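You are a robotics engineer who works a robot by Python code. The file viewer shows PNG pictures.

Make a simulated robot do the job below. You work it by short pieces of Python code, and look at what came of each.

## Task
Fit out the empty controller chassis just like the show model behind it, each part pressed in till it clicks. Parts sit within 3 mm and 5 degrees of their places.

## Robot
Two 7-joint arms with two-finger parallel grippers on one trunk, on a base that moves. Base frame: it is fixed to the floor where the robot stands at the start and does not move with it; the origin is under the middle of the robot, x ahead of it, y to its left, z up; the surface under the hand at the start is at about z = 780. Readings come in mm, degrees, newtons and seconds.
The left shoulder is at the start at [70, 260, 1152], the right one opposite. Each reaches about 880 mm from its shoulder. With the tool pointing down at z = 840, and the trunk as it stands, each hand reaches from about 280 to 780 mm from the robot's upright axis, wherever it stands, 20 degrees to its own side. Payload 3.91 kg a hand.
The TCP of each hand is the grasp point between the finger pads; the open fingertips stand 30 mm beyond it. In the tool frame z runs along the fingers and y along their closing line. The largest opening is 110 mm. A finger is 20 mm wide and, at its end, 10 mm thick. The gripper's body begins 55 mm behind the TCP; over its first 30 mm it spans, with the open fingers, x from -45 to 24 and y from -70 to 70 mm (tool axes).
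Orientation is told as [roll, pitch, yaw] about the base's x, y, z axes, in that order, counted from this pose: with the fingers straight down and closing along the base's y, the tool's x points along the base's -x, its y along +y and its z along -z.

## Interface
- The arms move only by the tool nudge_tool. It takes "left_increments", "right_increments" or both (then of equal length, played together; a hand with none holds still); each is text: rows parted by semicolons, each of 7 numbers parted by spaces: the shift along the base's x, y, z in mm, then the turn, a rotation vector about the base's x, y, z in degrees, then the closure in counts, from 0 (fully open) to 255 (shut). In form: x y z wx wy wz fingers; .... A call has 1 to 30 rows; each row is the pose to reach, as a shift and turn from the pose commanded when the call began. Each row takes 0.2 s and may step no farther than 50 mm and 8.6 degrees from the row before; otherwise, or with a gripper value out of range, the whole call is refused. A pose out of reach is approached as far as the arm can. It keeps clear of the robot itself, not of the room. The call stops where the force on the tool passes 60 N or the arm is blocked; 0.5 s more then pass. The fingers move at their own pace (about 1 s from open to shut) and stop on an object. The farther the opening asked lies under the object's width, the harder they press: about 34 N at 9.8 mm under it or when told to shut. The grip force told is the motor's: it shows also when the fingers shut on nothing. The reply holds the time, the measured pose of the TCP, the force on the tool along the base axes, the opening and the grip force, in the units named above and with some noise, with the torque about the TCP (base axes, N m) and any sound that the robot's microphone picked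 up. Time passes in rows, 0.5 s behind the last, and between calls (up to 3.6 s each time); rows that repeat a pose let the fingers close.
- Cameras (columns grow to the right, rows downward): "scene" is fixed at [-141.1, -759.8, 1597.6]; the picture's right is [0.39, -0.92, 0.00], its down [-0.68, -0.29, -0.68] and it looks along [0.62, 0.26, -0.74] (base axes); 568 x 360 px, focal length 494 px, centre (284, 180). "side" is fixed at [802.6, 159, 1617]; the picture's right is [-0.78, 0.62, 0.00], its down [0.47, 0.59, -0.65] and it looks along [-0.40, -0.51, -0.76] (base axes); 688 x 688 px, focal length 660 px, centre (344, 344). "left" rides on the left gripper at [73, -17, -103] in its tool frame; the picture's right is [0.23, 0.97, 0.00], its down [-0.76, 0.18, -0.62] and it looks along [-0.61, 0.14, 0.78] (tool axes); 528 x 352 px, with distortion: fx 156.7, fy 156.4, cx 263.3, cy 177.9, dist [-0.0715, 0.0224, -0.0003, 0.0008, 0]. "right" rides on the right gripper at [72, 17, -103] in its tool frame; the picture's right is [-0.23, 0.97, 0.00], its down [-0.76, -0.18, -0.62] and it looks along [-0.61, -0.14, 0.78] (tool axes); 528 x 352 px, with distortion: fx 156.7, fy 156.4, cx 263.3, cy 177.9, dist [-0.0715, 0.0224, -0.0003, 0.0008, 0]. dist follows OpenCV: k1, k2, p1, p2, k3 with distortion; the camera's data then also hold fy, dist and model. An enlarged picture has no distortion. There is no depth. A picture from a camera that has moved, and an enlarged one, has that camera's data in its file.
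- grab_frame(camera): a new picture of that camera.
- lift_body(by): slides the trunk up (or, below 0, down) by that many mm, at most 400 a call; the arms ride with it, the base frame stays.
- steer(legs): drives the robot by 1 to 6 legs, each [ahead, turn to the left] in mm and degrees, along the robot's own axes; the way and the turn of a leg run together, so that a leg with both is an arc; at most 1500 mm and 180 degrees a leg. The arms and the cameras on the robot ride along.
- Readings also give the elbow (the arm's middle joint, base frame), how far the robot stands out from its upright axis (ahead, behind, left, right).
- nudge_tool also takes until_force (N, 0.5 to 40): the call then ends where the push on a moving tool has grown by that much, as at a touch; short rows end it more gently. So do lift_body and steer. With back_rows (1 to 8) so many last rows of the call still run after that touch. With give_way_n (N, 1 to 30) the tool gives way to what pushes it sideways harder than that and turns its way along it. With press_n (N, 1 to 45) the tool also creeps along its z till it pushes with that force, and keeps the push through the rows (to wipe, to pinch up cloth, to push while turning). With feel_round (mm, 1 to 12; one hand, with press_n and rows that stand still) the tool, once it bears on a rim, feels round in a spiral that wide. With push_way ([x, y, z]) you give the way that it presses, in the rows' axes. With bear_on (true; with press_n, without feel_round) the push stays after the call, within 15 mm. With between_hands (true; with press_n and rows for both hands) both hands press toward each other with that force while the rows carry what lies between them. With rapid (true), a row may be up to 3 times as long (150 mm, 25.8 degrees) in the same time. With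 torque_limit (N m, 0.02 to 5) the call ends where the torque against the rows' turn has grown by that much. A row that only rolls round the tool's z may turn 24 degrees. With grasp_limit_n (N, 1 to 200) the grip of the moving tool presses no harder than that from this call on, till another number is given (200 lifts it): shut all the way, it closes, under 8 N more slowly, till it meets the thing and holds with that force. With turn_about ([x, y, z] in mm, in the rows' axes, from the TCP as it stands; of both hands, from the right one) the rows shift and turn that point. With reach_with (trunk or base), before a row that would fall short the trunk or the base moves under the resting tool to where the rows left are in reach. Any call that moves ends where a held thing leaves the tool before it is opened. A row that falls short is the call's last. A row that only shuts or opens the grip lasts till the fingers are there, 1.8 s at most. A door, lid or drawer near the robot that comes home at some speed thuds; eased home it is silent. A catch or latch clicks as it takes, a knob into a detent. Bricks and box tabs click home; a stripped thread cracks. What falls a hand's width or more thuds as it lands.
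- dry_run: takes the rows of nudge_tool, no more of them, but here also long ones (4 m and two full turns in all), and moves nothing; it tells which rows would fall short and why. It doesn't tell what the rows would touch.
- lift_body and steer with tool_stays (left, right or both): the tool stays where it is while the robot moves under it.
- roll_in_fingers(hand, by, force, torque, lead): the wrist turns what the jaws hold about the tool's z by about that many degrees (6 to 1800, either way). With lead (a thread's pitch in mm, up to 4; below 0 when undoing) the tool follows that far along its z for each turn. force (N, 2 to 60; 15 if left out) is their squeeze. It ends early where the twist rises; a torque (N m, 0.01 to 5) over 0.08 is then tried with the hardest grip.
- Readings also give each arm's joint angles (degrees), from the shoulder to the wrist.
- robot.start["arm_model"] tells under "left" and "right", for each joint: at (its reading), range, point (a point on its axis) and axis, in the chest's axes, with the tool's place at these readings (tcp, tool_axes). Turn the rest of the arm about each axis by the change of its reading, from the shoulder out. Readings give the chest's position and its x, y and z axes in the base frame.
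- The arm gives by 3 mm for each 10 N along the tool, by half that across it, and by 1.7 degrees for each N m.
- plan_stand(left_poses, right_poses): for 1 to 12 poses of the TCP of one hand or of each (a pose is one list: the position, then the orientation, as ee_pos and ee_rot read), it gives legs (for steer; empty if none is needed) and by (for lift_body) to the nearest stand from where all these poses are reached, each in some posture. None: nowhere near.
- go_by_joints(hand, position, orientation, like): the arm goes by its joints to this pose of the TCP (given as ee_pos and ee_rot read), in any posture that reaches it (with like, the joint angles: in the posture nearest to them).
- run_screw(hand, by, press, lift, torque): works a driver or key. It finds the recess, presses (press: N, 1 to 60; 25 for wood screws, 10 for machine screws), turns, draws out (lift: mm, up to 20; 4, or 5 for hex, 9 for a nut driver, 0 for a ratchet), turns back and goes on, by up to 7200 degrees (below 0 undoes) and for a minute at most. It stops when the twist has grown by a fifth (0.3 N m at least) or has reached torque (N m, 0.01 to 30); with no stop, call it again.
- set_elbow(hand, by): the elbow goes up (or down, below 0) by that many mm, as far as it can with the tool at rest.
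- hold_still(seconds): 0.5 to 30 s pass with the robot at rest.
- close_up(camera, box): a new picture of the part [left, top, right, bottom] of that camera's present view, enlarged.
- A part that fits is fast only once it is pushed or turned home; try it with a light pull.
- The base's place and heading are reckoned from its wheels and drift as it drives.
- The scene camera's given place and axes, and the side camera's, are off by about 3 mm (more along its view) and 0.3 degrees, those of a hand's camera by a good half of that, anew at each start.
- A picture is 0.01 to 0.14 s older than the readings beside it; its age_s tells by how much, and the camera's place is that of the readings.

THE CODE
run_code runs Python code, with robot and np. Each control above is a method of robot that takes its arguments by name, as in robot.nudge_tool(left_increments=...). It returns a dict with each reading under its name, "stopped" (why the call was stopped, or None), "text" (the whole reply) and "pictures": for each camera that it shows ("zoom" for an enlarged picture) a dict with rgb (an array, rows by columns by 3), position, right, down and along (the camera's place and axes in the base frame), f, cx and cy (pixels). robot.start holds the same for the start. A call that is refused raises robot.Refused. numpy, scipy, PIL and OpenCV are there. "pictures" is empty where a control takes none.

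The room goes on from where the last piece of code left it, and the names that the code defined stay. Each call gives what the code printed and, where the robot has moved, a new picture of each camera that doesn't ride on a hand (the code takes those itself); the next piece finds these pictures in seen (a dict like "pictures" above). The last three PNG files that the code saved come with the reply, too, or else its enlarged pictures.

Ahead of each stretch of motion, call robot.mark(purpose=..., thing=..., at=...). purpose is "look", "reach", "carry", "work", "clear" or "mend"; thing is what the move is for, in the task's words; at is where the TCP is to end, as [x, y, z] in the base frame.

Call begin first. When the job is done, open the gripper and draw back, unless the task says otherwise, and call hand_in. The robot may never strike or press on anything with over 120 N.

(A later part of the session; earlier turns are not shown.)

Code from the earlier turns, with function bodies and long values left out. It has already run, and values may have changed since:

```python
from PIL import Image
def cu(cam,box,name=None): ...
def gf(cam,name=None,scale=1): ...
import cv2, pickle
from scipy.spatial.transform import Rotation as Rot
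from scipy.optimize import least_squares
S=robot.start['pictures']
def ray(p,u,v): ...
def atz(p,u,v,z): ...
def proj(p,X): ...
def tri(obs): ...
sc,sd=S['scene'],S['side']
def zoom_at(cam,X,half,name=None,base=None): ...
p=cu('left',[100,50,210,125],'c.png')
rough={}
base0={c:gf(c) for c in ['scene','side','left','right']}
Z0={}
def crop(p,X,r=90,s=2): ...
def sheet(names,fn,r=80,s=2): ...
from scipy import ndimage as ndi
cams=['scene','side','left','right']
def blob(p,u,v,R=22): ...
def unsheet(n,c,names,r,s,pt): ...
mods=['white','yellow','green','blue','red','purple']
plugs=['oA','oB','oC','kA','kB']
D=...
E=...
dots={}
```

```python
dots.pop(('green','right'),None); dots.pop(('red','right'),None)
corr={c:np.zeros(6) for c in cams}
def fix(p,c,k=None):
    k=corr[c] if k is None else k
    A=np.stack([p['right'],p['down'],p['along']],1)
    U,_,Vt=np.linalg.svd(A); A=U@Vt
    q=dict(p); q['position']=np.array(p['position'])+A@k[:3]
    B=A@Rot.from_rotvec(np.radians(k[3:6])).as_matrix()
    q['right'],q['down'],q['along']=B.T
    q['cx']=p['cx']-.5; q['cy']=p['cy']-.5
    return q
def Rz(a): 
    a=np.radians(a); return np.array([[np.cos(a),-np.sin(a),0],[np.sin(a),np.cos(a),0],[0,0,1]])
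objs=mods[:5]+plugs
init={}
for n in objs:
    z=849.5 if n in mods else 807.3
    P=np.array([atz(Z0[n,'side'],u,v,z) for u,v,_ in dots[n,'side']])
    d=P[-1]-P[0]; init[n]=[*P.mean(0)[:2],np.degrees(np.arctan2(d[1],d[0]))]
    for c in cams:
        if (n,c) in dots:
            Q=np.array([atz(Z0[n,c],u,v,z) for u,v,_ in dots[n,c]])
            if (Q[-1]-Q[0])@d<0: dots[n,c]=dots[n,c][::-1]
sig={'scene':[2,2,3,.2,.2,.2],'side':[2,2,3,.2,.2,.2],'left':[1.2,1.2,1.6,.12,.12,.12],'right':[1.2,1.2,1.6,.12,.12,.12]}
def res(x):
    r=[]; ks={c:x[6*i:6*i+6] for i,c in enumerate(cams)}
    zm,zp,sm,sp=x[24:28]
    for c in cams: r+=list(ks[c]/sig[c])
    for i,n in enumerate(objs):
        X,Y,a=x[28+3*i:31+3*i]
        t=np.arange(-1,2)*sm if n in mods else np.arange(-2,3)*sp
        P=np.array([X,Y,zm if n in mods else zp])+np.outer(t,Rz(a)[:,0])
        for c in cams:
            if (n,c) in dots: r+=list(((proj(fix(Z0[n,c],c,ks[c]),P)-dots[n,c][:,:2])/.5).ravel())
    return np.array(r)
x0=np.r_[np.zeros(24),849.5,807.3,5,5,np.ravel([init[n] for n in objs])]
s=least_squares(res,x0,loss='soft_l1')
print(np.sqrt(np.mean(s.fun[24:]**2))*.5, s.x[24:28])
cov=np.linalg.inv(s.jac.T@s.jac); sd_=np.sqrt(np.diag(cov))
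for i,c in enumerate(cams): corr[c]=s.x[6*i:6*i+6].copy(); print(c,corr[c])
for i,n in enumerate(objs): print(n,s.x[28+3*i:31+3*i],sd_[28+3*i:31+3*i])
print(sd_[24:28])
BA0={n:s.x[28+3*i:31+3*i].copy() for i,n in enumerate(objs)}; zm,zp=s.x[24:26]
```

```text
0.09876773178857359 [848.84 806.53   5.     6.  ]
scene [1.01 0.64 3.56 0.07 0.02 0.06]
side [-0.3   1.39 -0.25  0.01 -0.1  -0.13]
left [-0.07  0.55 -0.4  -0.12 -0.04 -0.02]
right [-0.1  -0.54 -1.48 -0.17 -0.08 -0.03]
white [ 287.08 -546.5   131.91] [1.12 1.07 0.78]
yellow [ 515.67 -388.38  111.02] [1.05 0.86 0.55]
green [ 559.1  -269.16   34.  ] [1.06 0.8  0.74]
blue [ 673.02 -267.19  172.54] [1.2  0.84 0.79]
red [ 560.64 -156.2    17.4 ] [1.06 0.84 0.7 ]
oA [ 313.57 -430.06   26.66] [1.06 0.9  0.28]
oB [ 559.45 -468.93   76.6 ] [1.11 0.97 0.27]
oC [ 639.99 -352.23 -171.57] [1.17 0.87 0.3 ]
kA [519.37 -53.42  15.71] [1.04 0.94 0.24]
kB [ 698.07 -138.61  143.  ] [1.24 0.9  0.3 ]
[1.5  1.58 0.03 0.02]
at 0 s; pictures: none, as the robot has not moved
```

```python
from PIL import ImageDraw
def planeview(p,O,ex,ey,hx,hy,s=8,grid=5):
    # image right = ex, image up = ey
    xs=(np.arange(int(2*hx*s))+.5)/s-hx; ys=hy-(np.arange(int(2*hy*s))+.5)/s
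    XX,YY=np.meshgrid(xs,ys)
    P=np.array(O,float)+XX.reshape(-1,1)*np.array(ex)+YY.reshape(-1,1)*np.array(ey)
    uv=proj(p,P).astype(np.float32)
    im=cv2.remap(p['rgb'],uv[:,0].reshape(XX.shape),uv[:,1].reshape(XX.shape),cv2.INTER_CUBIC)
    im=Image.fromarray(im); d=ImageDraw.Draw(im)
    if grid:
        for gx in np.arange(-(hx//grid)*grid,hx+.1,grid):
            for gy in np.arange(-(hy//grid)*grid,hy+.1,grid):
                a,b=(gx+hx)*s,(hy-gy)*s; r=2 if gx==0 and gy==0 else .6
                d.ellipse([a-r,b-r,a+r,b+r],fill=(0,255,255))
    return im
def ortho(p,O,yaw,hx,hy,s=8,grid=5):
    R=Rz(yaw); return planeview(p,O,R[:,0],R[:,1],hx,hy,s,grid)
def tile(ims,ncol,fn):
    w=max(i.width for i in ims);h=max(i.height for i in ims)
    T=Image.new('RGB',(w*ncol,h*((len(ims)+ncol-1)//ncol)))
    for k,i in enumerate(ims): T.paste(i,(k%ncol*w,k//ncol*h))
    T.save(fn)
ims=[]
for n in ['white','yellow','red']:
    for c in ['scene','side']:
        x,y,a=BA0[n]; 
        ims.append(ortho(fix(Z0[n,c],c),np.array([x,y,zm-.5])-Rz(a+90)[:,0]*25,a+90,40,20))
tile(ims,2,'a.png')
# chassis views
CH={}
for i,X in enumerate([(420,-450,820),(415,-520,815),(410,-590,815),(400,-660,815),(395,-730,815)]):
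    for c,half in [('scene',47.4),('side',57.4),('right',44)]:
        CH[i,c]=zoom_at(c,np.array(X),half,base=base0[c])
tile([Image.fromarray(CH[i,'scene']['rgb']) for i in range(5)],2,'b.png')
tile([Image.fromarray(CH[i,'side']['rgb']) for i in (1,4)],2,'c.png')
```

```text
at 0 s; pictures: a.png, b.png, c.png
```

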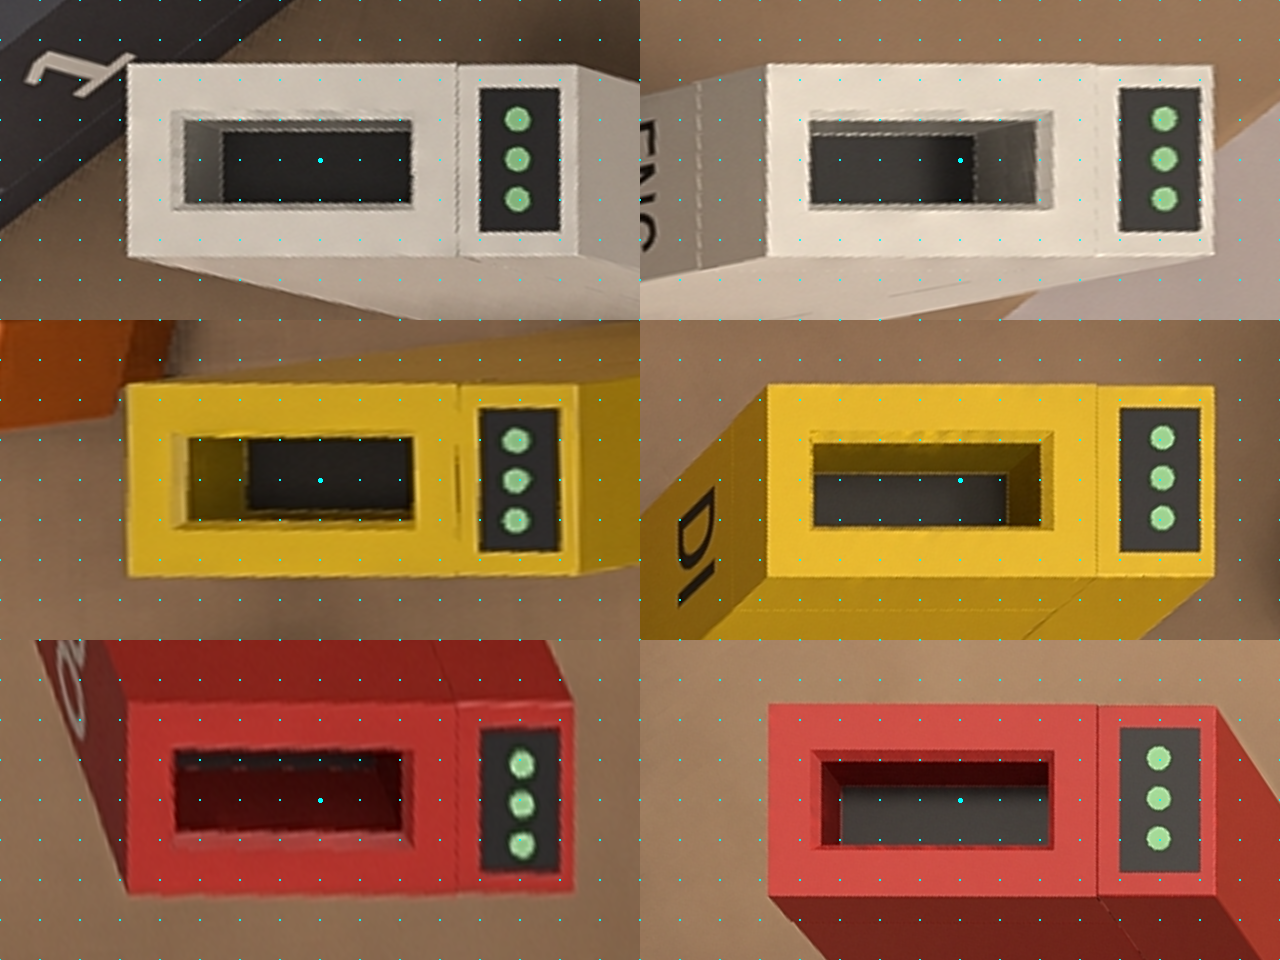

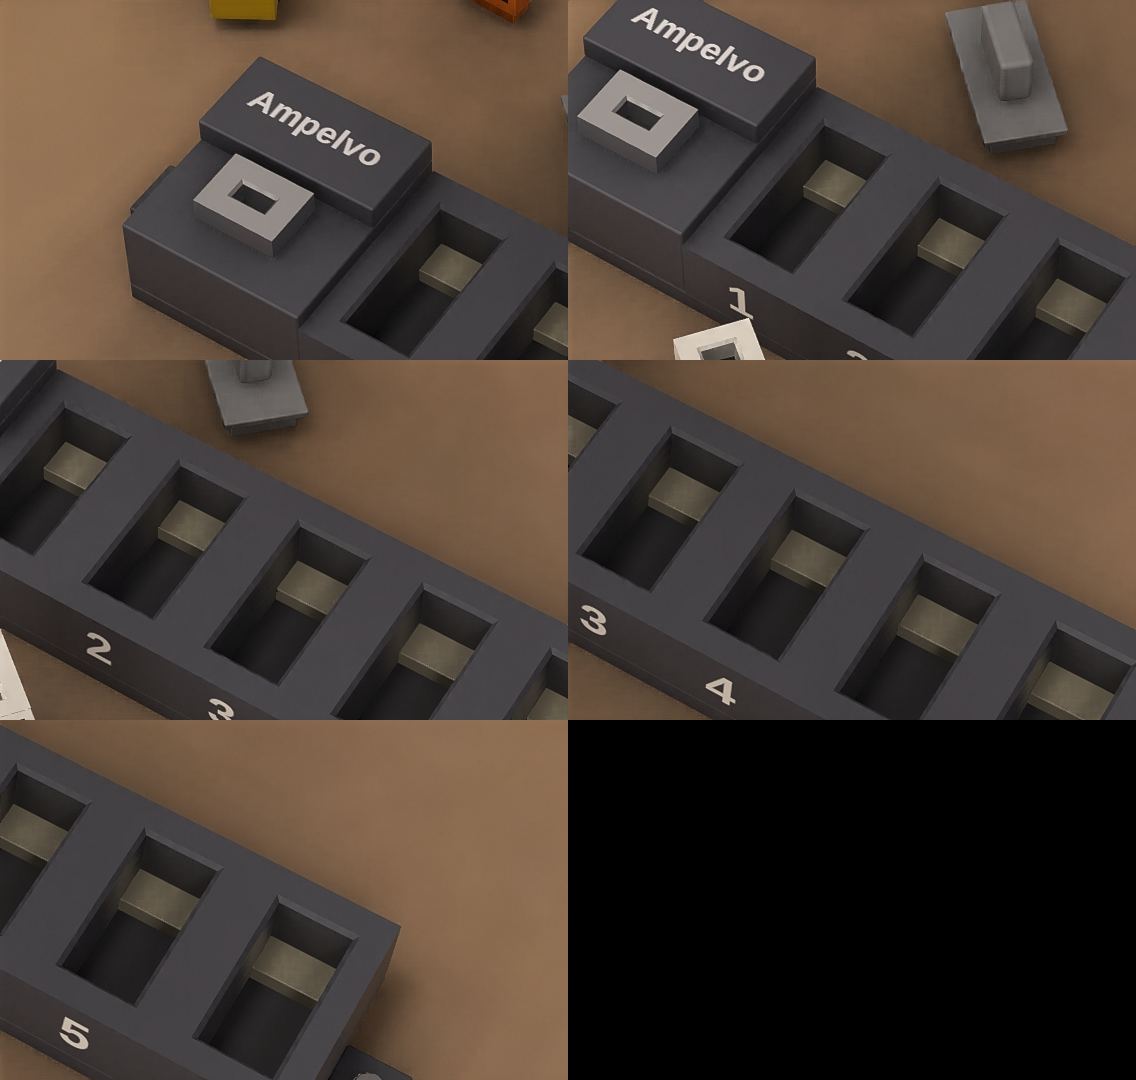

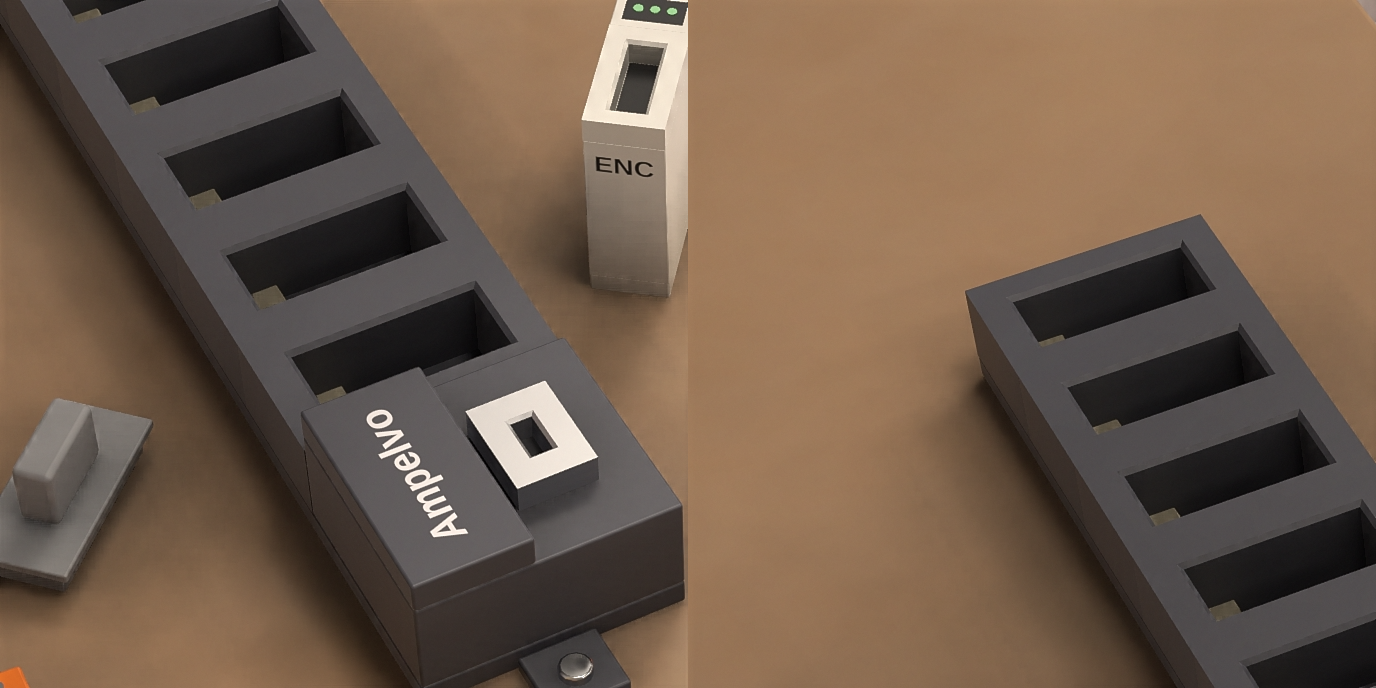

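```python
a=fix(CH[1,'scene'],'scene'); b=fix(CH[1,'side'],'side')
for n,pa,pb in [('RL',(940-568,178),(257,311)),('RR',(1008-568,215),(220,250)),('FR',(913-568,337),(408,184)),('FL',(842-568,300),(448,242)),
  ('uRL',(620-568,69),(517,489)),('uRR',(698-568,110),(466,412)),('uFR',(657-568,158),(546,381)),('uFL',(578-568,116),(598,456))]:
    print(n,tri([(a,*pa),(b,*pb)]))
a=fix(CH[4,'scene'],'scene'); b=fix(CH[4,'side'],'side')
for n,pa,pb in [('6RL',(279,896-720),(1037-688,348)),('6RR',(358,937-720),(1008-688,297)),('6FL',(191,1039-720),(1216-688,290)),('cRR',(401,927-720),(965-688,291))]:
    print(n,tri([(a,*pa),(b,*pb)]))
```

```text
RL (array([ 429.47, -547.02,  813.54]), [0.09, 0.09])
RR (array([ 424.1 , -573.61,  813.69]), [0.25, 0.25])
FR (array([ 366.53, -562.83,  813.84]), [0.33, 0.33])
FL (array([ 371.14, -536.29,  813.51]), [0.35, 0.35])
uRL (array([ 419.21, -434.74,  829.09]), [0.1, 0.1])
uRR (array([ 413.46, -466.32,  828.83]), [0.17, 0.17])
uFR (array([ 389.7 , -462.37,  828.8 ]), [0.4, 0.4])
uFL (array([ 395.3 , -430.83,  829.25]), [0.23, 0.23])
6RL (array([ 397.83, -728.35,  813.59]), [0.0, 0.0])
6RR (array([ 392.44, -754.54,  814.12]), [0.08, 0.08])
6FL (array([ 339.01, -717.55,  813.37]), [0.04, 0.04])
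cRR (array([ 401.32, -765.82,  813.78]), [0.07, 0.07])
at 0 s; pictures: none, as the robot has not moved
```

```python
def rect(cx,cy,z,L,W):
    c=[(cx-L/2,cy-W/2,z),(cx+L/2,cy-W/2,z),(cx+L/2,cy+W/2,z),(cx-L/2,cy+W/2,z)]
    return [(np.array(c[i],float),np.array(c[(i+1)%4],float)) for i in range(4)]
def xf(segs,O,R): return [(O+R@a,O+R@b) for a,b in segs]
def find_edges(p,segs,k=5,nch=3,ming=2.0):
    im=p['rgb'].astype(np.float32); H,W=im.shape[:2]; out=[]
    for si,(A,B) in enumerate(segs):
        if min((A-p['position'])@p['along'],(B-p['position'])@p['along'])<5: continue
        a,b=proj(p,[A,B]); L=np.linalg.norm(b-a)
        if L<8: continue
        t=(b-a)/L; n=np.array([-t[1],t[0]])
        m=max(1,min(nch,int(L/12)))
        for j in range(m):
            s0=.12+.76*j/m; s1=.12+.76*(j+1)/m
            ss=np.linspace(s0,s1,max(3,int(L*(s1-s0)))); os_=np.arange(-k-1,k+1.01,.25)
            P=a+ss[:,None,None]*(b-a)+os_[None,:,None]*n
            if P[...,0].min()<1 or P[...,1].min()<1 or P[...,0].max()>W-2 or P[...,1].max()>H-2: continue
            pr=cv2.remap(im,P[...,0].astype(np.float32),P[...,1].astype(np.float32),cv2.INTER_LINEAR).mean(0)
            g=np.linalg.norm(ndi.gaussian_filter1d(pr,2,axis=0,order=1,mode='nearest'),axis=1)*4
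            gw=g*np.exp(-.5*(os_/(1.0*k))**2)
            pk=[i for i in range(4,len(g)-4) if g[i]>=g[i-1] and g[i]>g[i+1]]
            if not pk: continue
            i=max(pk,key=lambda i:gw[i])
            if g[i]<ming: continue
            off=os_[i]+.25*.5*(g[i-1]-g[i+1])/(g[i-1]-2*g[i]+g[i+1])
            out.append((si,a+(s0+s1)/2*(b-a)+off*n))
    return out
def edge_res(p,segs,E):
    if not E: return np.zeros(0)
    A=proj(p,[s[0] for s in segs]);B=proj(p,[s[1] for s in segs])
    idx=[e[0] for e in E]; Q=np.array([e[1] for e in E])
    t=B[idx]-A[idx]; t/=np.linalg.norm(t,axis=1)[:,None]
    d=Q-A[idx]; return d[:,1]*t[:,0]-d[:,0]*t[:,1]
def fit_edges(pics,model,x0,ks=(6,4,2.5),prior=None,verbose=True,nch=3):
    x=np.array(x0,float); xi=x.copy()
    for k in ks:
        Es=[find_edges(p,model(x,i),k,nch) for i,p in enumerate(pics)]
        def f(x):
            r=[edge_res(p,model(x,i),E)/.4 for i,(p,E) in enumerate(zip(pics,Es))]
            if prior is not None: r.append((x-xi)/prior)
            return np.concatenate(r)
        s=least_squares(f,x,loss='cauchy' if k<5 else 'soft_l1',f_scale=1.5); x=s.x
    if verbose:
        try: e=np.sqrt(np.diag(np.linalg.inv(s.jac.T@s.jac)))
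        except Exception: e=None
        print('  fit',x,'+-',e,'n',[len(E) for E in Es],'med',round(float(np.median(abs(s.fun))*.4),2))
    return x
def overlay(p,segs,s=2,col=(0,255,255),cropit=True,m=25):
    im=Image.fromarray(p['rgb']).resize((p['rgb'].shape[1]*s,p['rgb'].shape[0]*s),Image.BICUBIC); d=ImageDraw.Draw(im)
    al=[]
    for A,B in segs:
        q=(proj(p,[A,B])+.5)*s-.5; d.line([tuple(q[0]),tuple(q[1])],fill=col); al+=list(q)
    if cropit:
        al=np.array(al); lo=np.maximum(al.min(0)-m*s,0); hi=np.minimum(al.max(0)+m*s,im.size)
        if (hi>lo+2).all(): im=im.crop((int(lo[0]),int(lo[1]),int(hi[0]),int(hi[1])))
    return im
def chassis_model(x,i=0):
    X,Y,Zt,a,pitch,L,W=x
    s=[]
    for k in range(6): s+=rect(0,-k*pitch,0,L,W)
    return xf(s,np.array([X,Y,Zt]),Rz(a))
pics=[fix(p,c) for (i,c),p in CH.items() if i in (1,2,4)]
xc=fit_edges(pics,chassis_model,[405.7,-509.5,813.7,-9.9,46,59.6,27.4],ks=(3,2,1.5))
ims=[]
for (i,c) in [(1,'scene'),(1,'side'),(1,'right'),(4,'scene'),(4,'side'),(4,'right')]:
    k=1 if i==1 else 5
    ims.append(ortho(fix(CH[i,c],c),xc[:3]+Rz(xc[3])@[0,-k*46,0],xc[3]-90,20,40))
tile(ims,3,'a.png')
def mod_segs(): return rect(0,0,0,56,24)+rect(21,0,.2,10,18)
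def mod_model(x,i=0): return xf(mod_segs(),np.array(x[:3]),Rz(x[3]))
pose={}
ims=[]
for n in mods[:5]:
    x,y,a=BA0[n]; O=np.array([x,y,848.2])-Rz(a+90)[:,0]*21
    pp=[fix(Z0[n,c],c) for c in cams if (n,c) in dots]
    print(n); pose[n]=fit_edges(pp,mod_model,[*O,a+90],ks=(4,2.5))
    ims.append(overlay(pp[1],mod_model(pose[n]),s=1))
tile(ims,3,'b.png')
```

```text
fit [ 405.95 -509.63  814.27   -9.97   46.     59.7    27.7 ] +- [0.02 0.02 0.02 0.01 0.01 0.02 0.02] n [29, 46, 34, 39, 64, 45, 29, 43, 33] med 0.06
white
  fit [ 302.74 -532.46  848.14  221.91] +- [0.03 0.03 0.05 0.11] n [22, 20, 24] med 0.18
yellow
  fit [ 535.31 -380.83  848.18  200.96] +- [0.02 0.03 0.04 0.1 ] n [20, 22, 24, 20] med 0.19
green
  fit [ 570.83 -286.61  848.16  123.89] +- [0.03 0.03 0.05 0.1 ] n [20, 24, 22] med 0.19
blue
  fit [ 675.84 -246.36  848.18  262.27] +- [0.03 0.03 0.04 0.1 ] n [18, 24, 22] med 0.2
red
  fit [ 566.91 -176.28  848.17  107.32] +- [0.03 0.03 0.04 0.1 ] n [20, 24, 22] med 0.15
at 0 s; pictures: a.png, b.png
```

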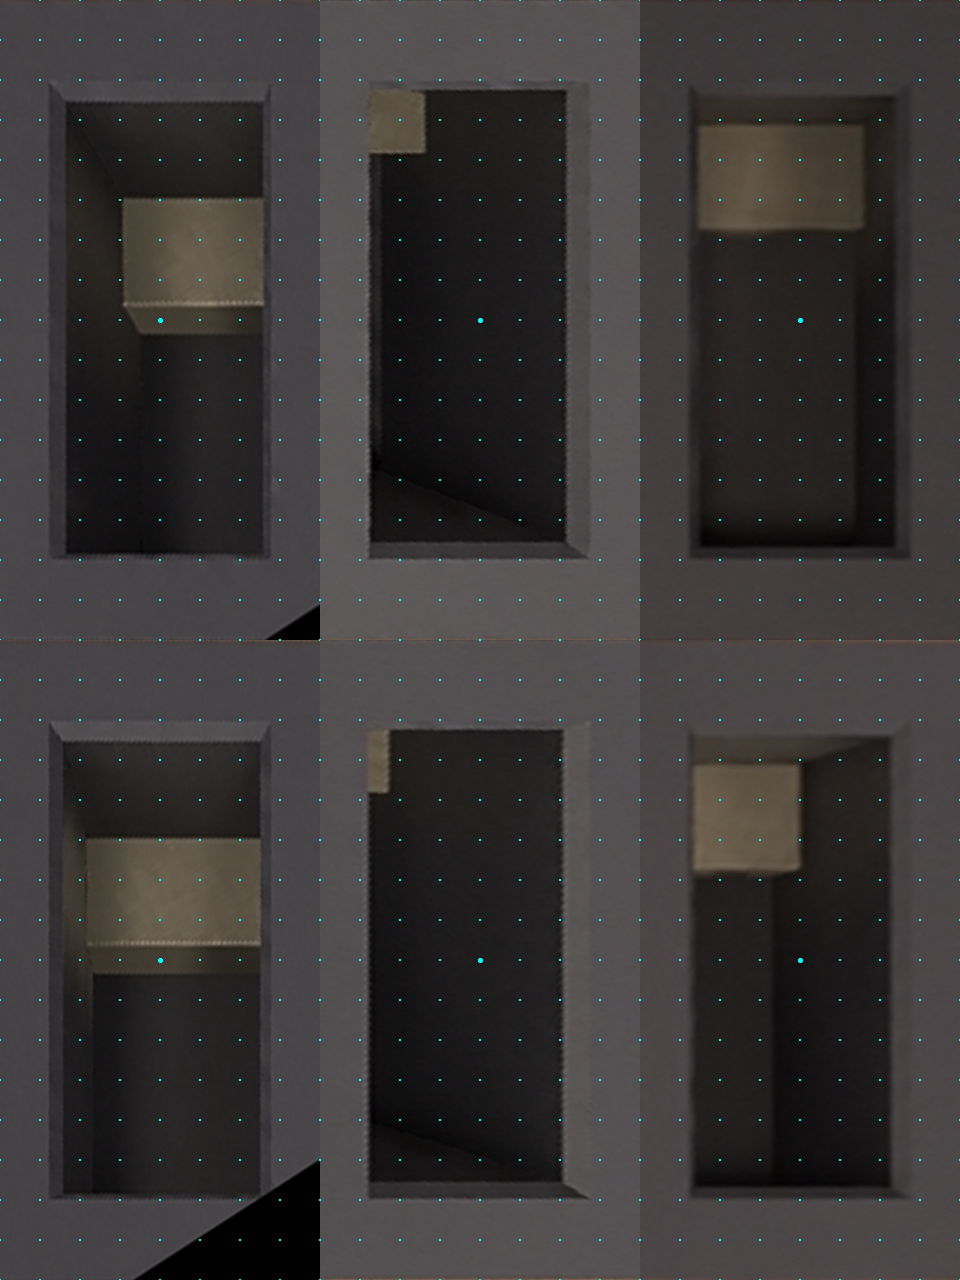

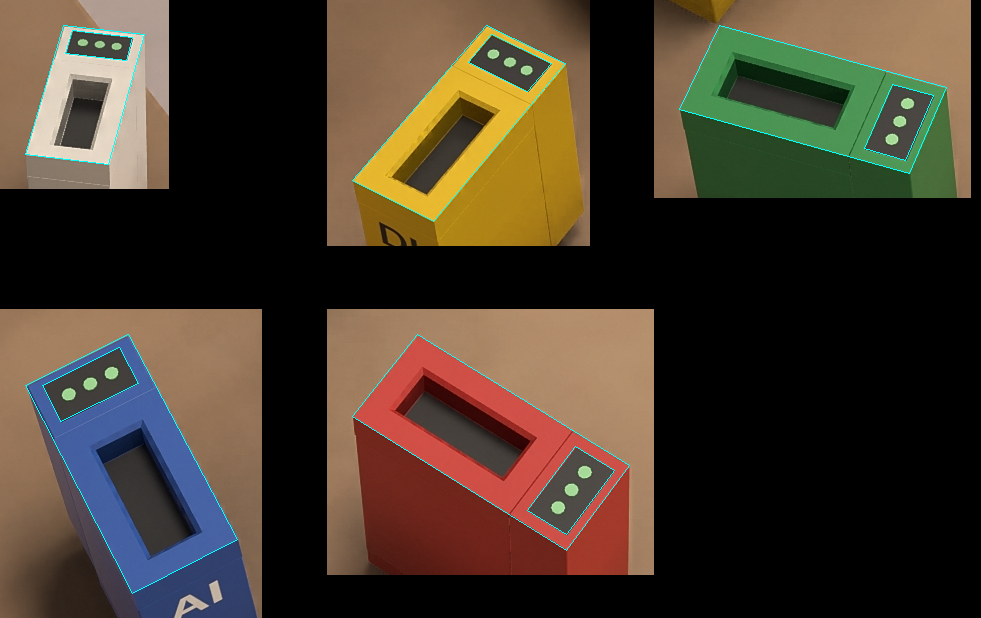

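```python
def sideview(p,O,yaw,off,hx,hy,s=8):
    R=Rz(yaw); return planeview(p,np.array(O)+R[:,1]*off,R[:,0],[0,0,1],hx,hy,s)
ims=[]
g=pose['green']; ims.append(sideview(fix(Z0['green','side'],'side'),[g[0],g[1],815],g[3],-12,40,45,6))
ims.append(sideview(fix(Z0['green','scene'],'scene'),[g[0],g[1],815],g[3],12,40,45,6))
x,y,a=BA0['oB']
ims.append(ortho(fix(Z0['oB','side'],'side'),[x,y,806.2],a,22,15,10))
ims.append(sideview(fix(Z0['oB','scene'],'scene'),[x,y,795],a,7.5,22,20,10))
ims.append(sideview(fix(Z0['oB','scene'],'scene'),[x,y,795],a,4.5,22,20,10))
x,y,a=BA0['kB']
ims.append(sideview(fix(Z0['kB','scene'],'scene'),[x,y,795],a,4.5,22,20,10))
tile(ims,3,'a.png')
def P(n,c,pt): return (fix(Z0[n,c],c),*unsheet(n,c,['cover','pink','usb'],80,2,pt))
print('cover plate',tri([P('cover','scene',(257,303)),P('cover','right',(1025,118))]),tri([P('cover','scene',(175,45)),P('cover','right',(1215,276))]))
print('cover top',tri([P('cover','scene',(137,112)),P('cover','side',(484,166)),P('cover','right',(1150,180))]))
print('pink top',tri([P('pink','scene',(162,494)),P('pink','side',(481,487)),P('pink','right',(1105,490))]))
print('pink holder',tri([P('pink','scene',(304,520)),P('pink','right',(1158,486))]),tri([P('pink','scene',(82,547)),P('pink','right',(1158,486))]))
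SM={}
for i,(u,v) in enumerate([(85,340),(60,300),(33,225)]):
    X=atz(sd,u,v,940); print(X)
    for c,half in [('scene',47.4),('side',57.4)]:
        SM[i,c]=zoom_at(c,X,half,base=base0[c])
tile([Image.fromarray(SM[0,c]['rgb']) for c in ('scene','side')]+[Image.fromarray(SM[2,c]['rgb']) for c in ('scene','side')],2,'b.png')
```

```text
cover plate (array([ 483.5 , -573.23,  790.19]), [0.09, 0.09]) (array([ 534.2 , -538.58,  789.36]), [0.32, 0.32])
cover top (array([ 499.42, -543.77,  810.16]), [0.5, 0.14, 0.48])
pink top (array([ 416.87, -230.84,  823.51]), [0.29, 0.18, 0.15])
pink holder (array([ 418.07, -244.67,  833.01]), [16.23, 16.23]) (array([ 423.02, -202.91,  791.69]), [0.0, 0.0])
[ 712.12 -516.47  940.  ]
[ 707.94 -609.73  940.  ]
[ 674.  -795.5  940. ]
at 0 s; pictures: a.png, b.png
```

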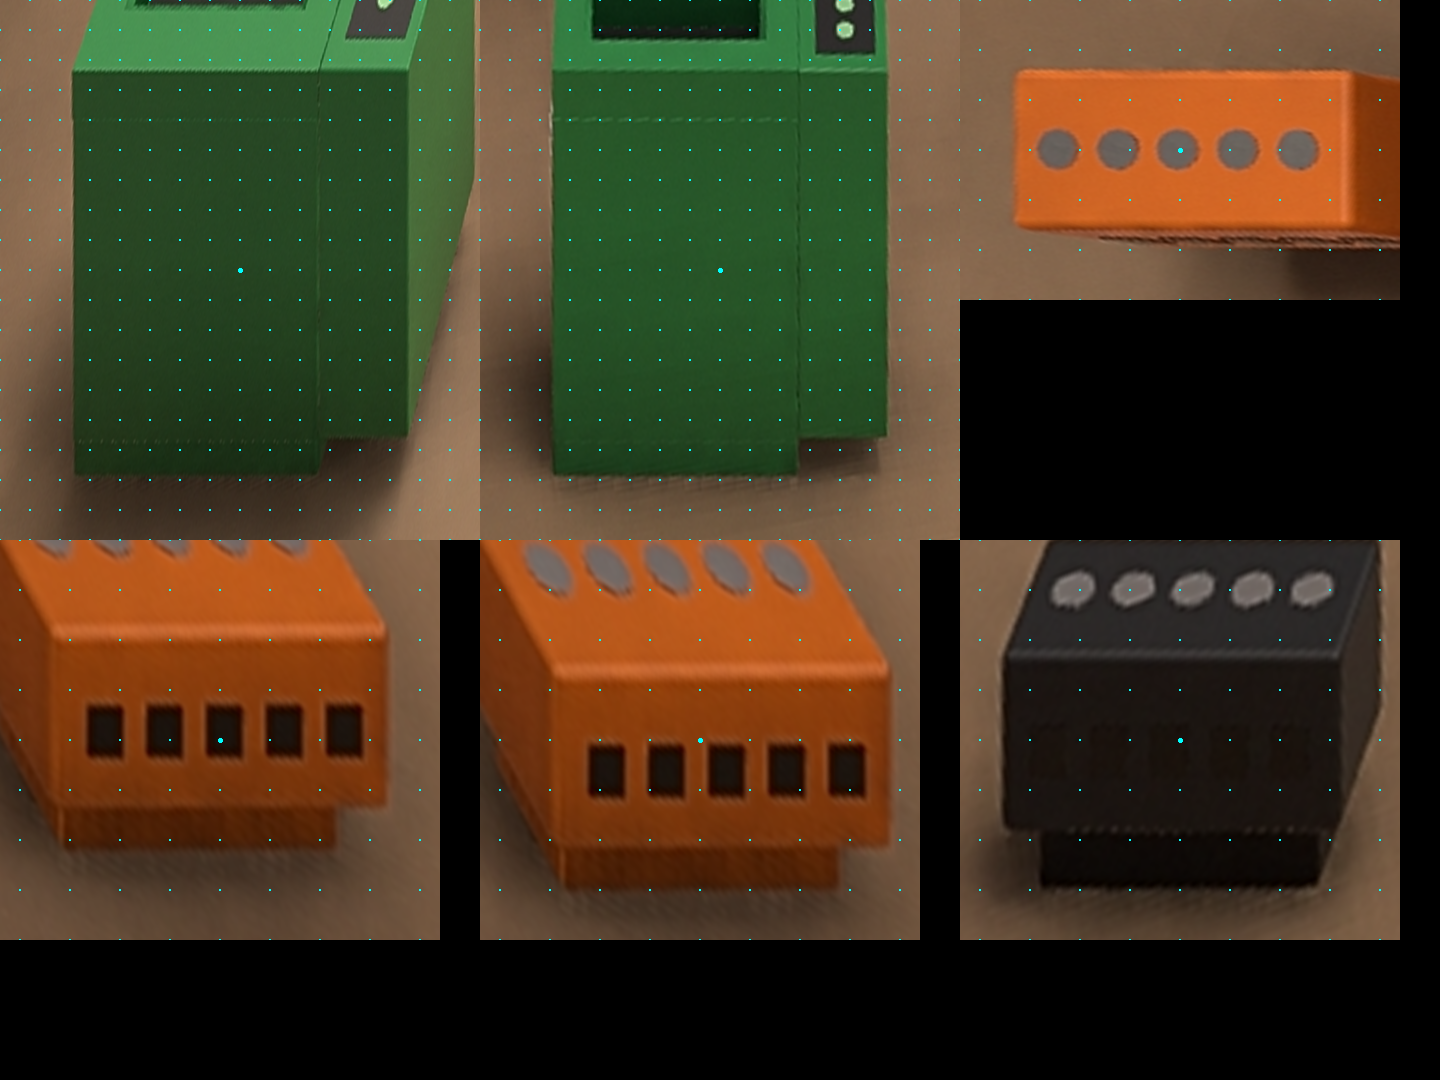

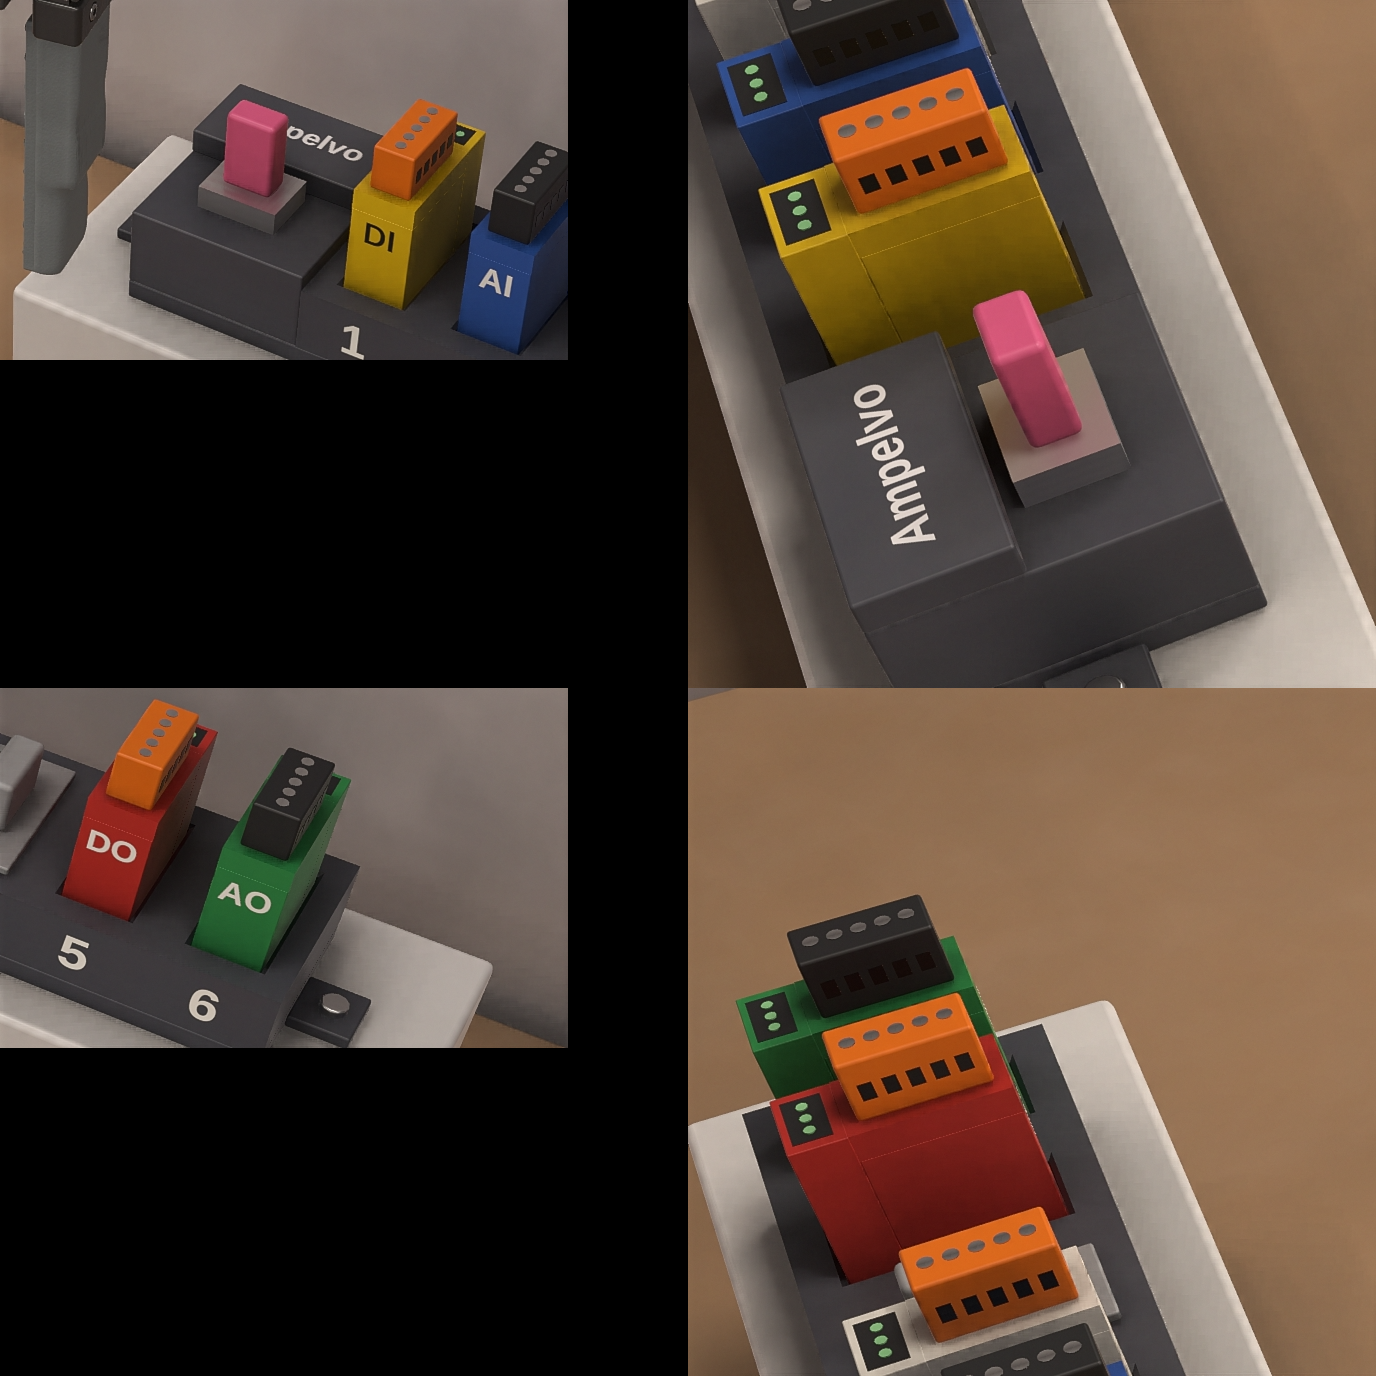

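```python
a=fix(SM[0,'scene'],'scene'); b=fix(SM[0,'side'],'side')
for n,pa,pb in [('plug mid',(417,128),(902-688,112)),('yellow RR',(485,130),(759-688,188)),('pink top',(257,113),(1008-688,324)),('usb FL',(198,189),(1121-688,443)),('usb FR',(274,214),(1084-688,349)),('slot1 FL',(339,285),(1092-688,297)),('head FL',(132,213),(1222-688,500))]:
    print(n,tri([(a,*pa),(b,*pb)]))
def rect_model(x,i=0): return xf(rect(0,0,0,x[4],x[5]),np.array(x[:3]),Rz(x[3]))
pp=[fix(Z0['usb',c],c) for c in ('scene','side','right')]
xu=fit_edges(pp,rect_model,[404.4,-448.6,829,80,32,24],ks=(4,2))
ims=[ortho(p,xu[:3],xu[3],20,20,10) for p in pp]
pp=[fix(Z0['cover',c],c) for c in ('scene','side','right')]
xv=fit_edges(pp,rect_model,[500,-543.6,790,34.4,62,30],ks=(6,3,2))
ims+=[ortho(p,xv[:3],xv[3],36,25,5.5) for p in pp]
ims+=[ortho(p,[*xv[:2],810],xv[3],20,20,10) for p in pp]
tile(ims,3,'a.png')
pp=[fix(Z0['pink',c],c) for c in ('scene','side','right')]
ims=[ortho(p,[416.9,-230.8,823.5],32,25,25,8) for p in pp]+[ortho(p,[416.9,-230.8,791.7],32,25,25,8) for p in pp]
tile(ims,3,'b.png')
```

```text
plug mid (array([ 713.39, -563.94,  974.72]), [0.16, 0.16])
yellow RR (array([ 746.18, -581.27,  956.94]), [0.18, 0.18])
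pink top (array([ 719.39, -503.55,  960.45]), [0.08, 0.08])
usb FL (array([ 710.1 , -486.35,  928.38]), [0.23, 0.23])
usb FR (array([ 705.03, -517.21,  929.33]), [0.24, 0.24])
slot1 FL (array([ 694.37, -546.93,  913.57]), [0.37, 0.37])
head FL (array([ 698.28, -465.19,  919.44]), [0.22, 0.22])
  fit [ 404.48 -448.44  829.27   79.99   32.2    24.2 ] +- [0.03 0.04 0.05 0.23 0.07 0.07] n [12, 12, 12] med 0.06
  fit [ 499.78 -543.95  790.87   34.83   61.78   29.7 ] +- [0.04 0.05 0.06 0.17 0.09 0.08] n [12, 12, 12] med 0.14
at 0 s; pictures: a.png, b.png
```

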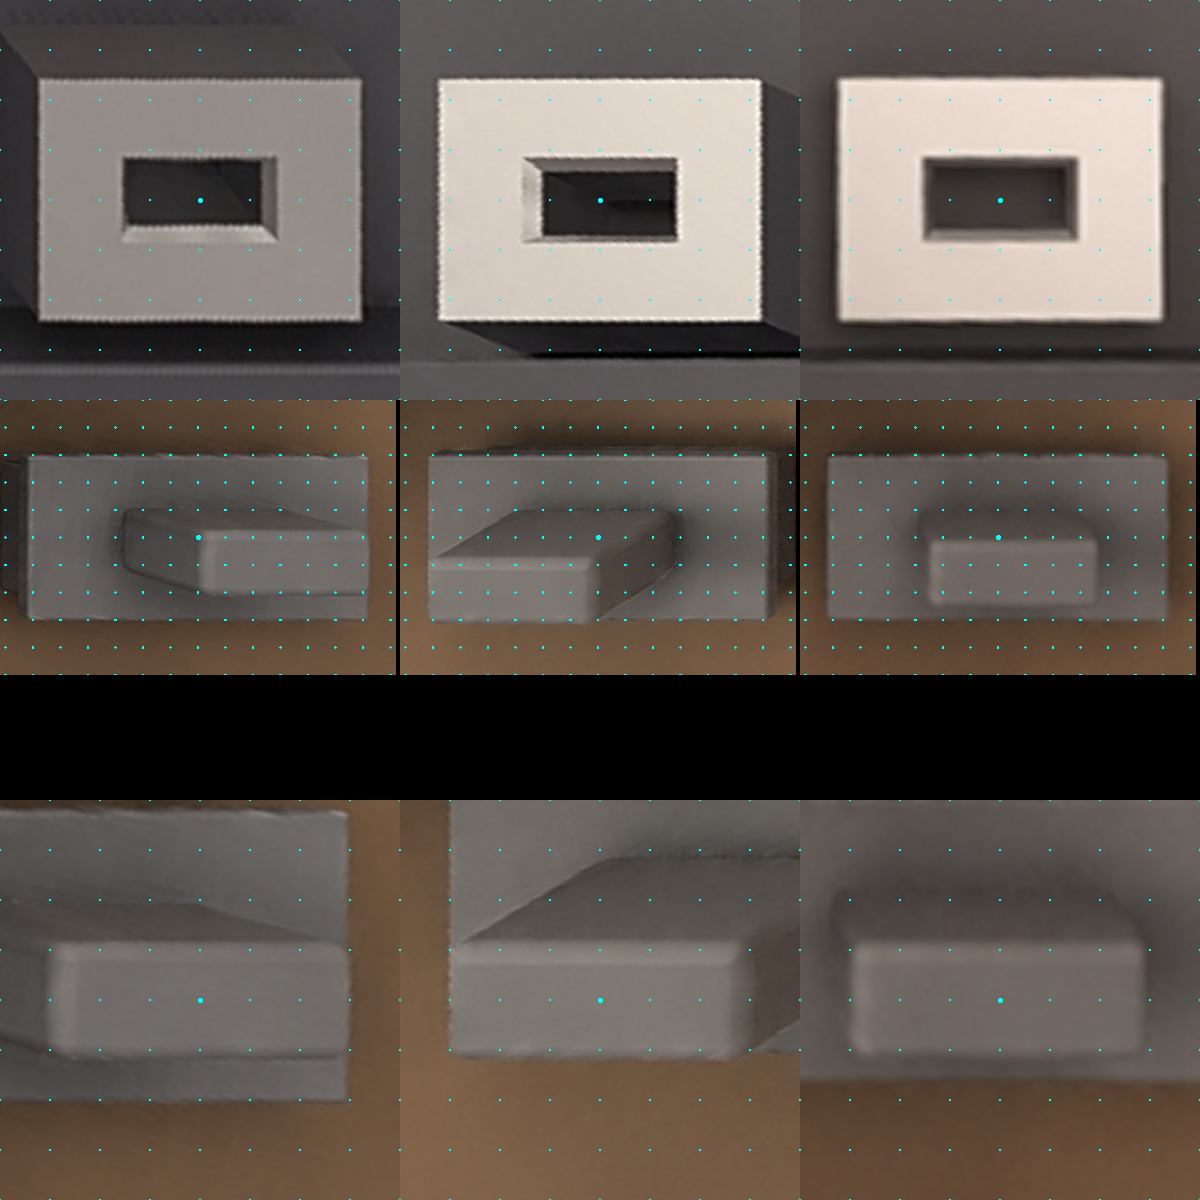

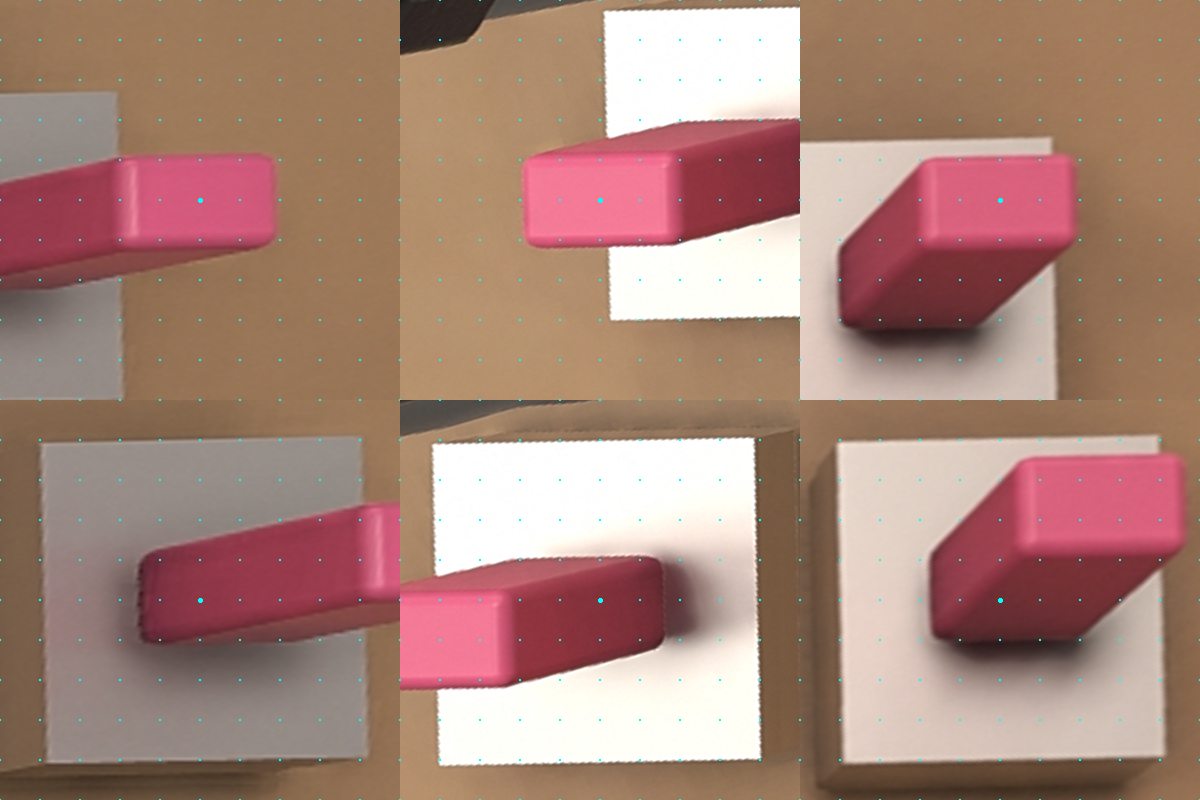

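```python
def toolR(rot):
    return Rot.from_euler('xyz',rot,degrees=True).as_matrix()@np.diag([-1.,1,-1])
def readings(n=6):
    rs=[robot.grab_frame(camera='right') for _ in range(n)]
    return rs
rs=readings(6)
print(rs[0].keys())
for r in rs: print(r.get('time_s'),r.get('right_ee_pos'),r.get('right_ee_rot'),r['pictures']['right']['position'],r.get('robot x, y, heading'))
T=np.array(robot.start['right_ee_pos']); R=toolR(robot.start['right_ee_rot'])
p=fix(zoom_at('side',T+[0,0,10],57.4),'side')
fs=rect(0,60,30,20,10)+rect(0,-60,30,20,10)+rect(0,60,0,20,10)+rect(0,-60,0,20,10)
overlay(p,xf(fs,T,R),s=2,cropit=False).save('a.png')
TL=np.array(robot.start['left_ee_pos']); RL=toolR(robot.start['left_ee_rot'])
p=fix(zoom_at('scene',TL+[0,0,15],65),'scene')
overlay(p,xf(fs,TL,RL),s=2,cropit=False).save('b.png')
p=fix(cu('right',[150,90,400,257]),'right')
overlay(p,xf(fs,T,R),s=2,cropit=False).save('c.png')
for uv in [(47,181),(333,359),(215,55),(567,183)]: print(atz(fix(sc,'scene'),*uv,781))
```

```text
dict_keys(['stopped', 'text', 'taken', 'pictures'])
None None None [ 358.2 -461.  1248.4] None
None None None [ 358.2 -461.  1248.4] None
None None None [ 358.2 -461.  1248.4] None
None None None [ 358.2 -461.  1248.4] None
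None None None [ 358.2 -461.  1248.4] None
None None None [ 358.2 -461.  1248.4] None
[341.49  16.02 781.  ]
[ 206.37 -703.78  781.  ]
[927.   -92.82 781.  ]
[  785.83 -1052.41   781.  ]
at 0 s; pictures: a.png, b.png, c.png
```

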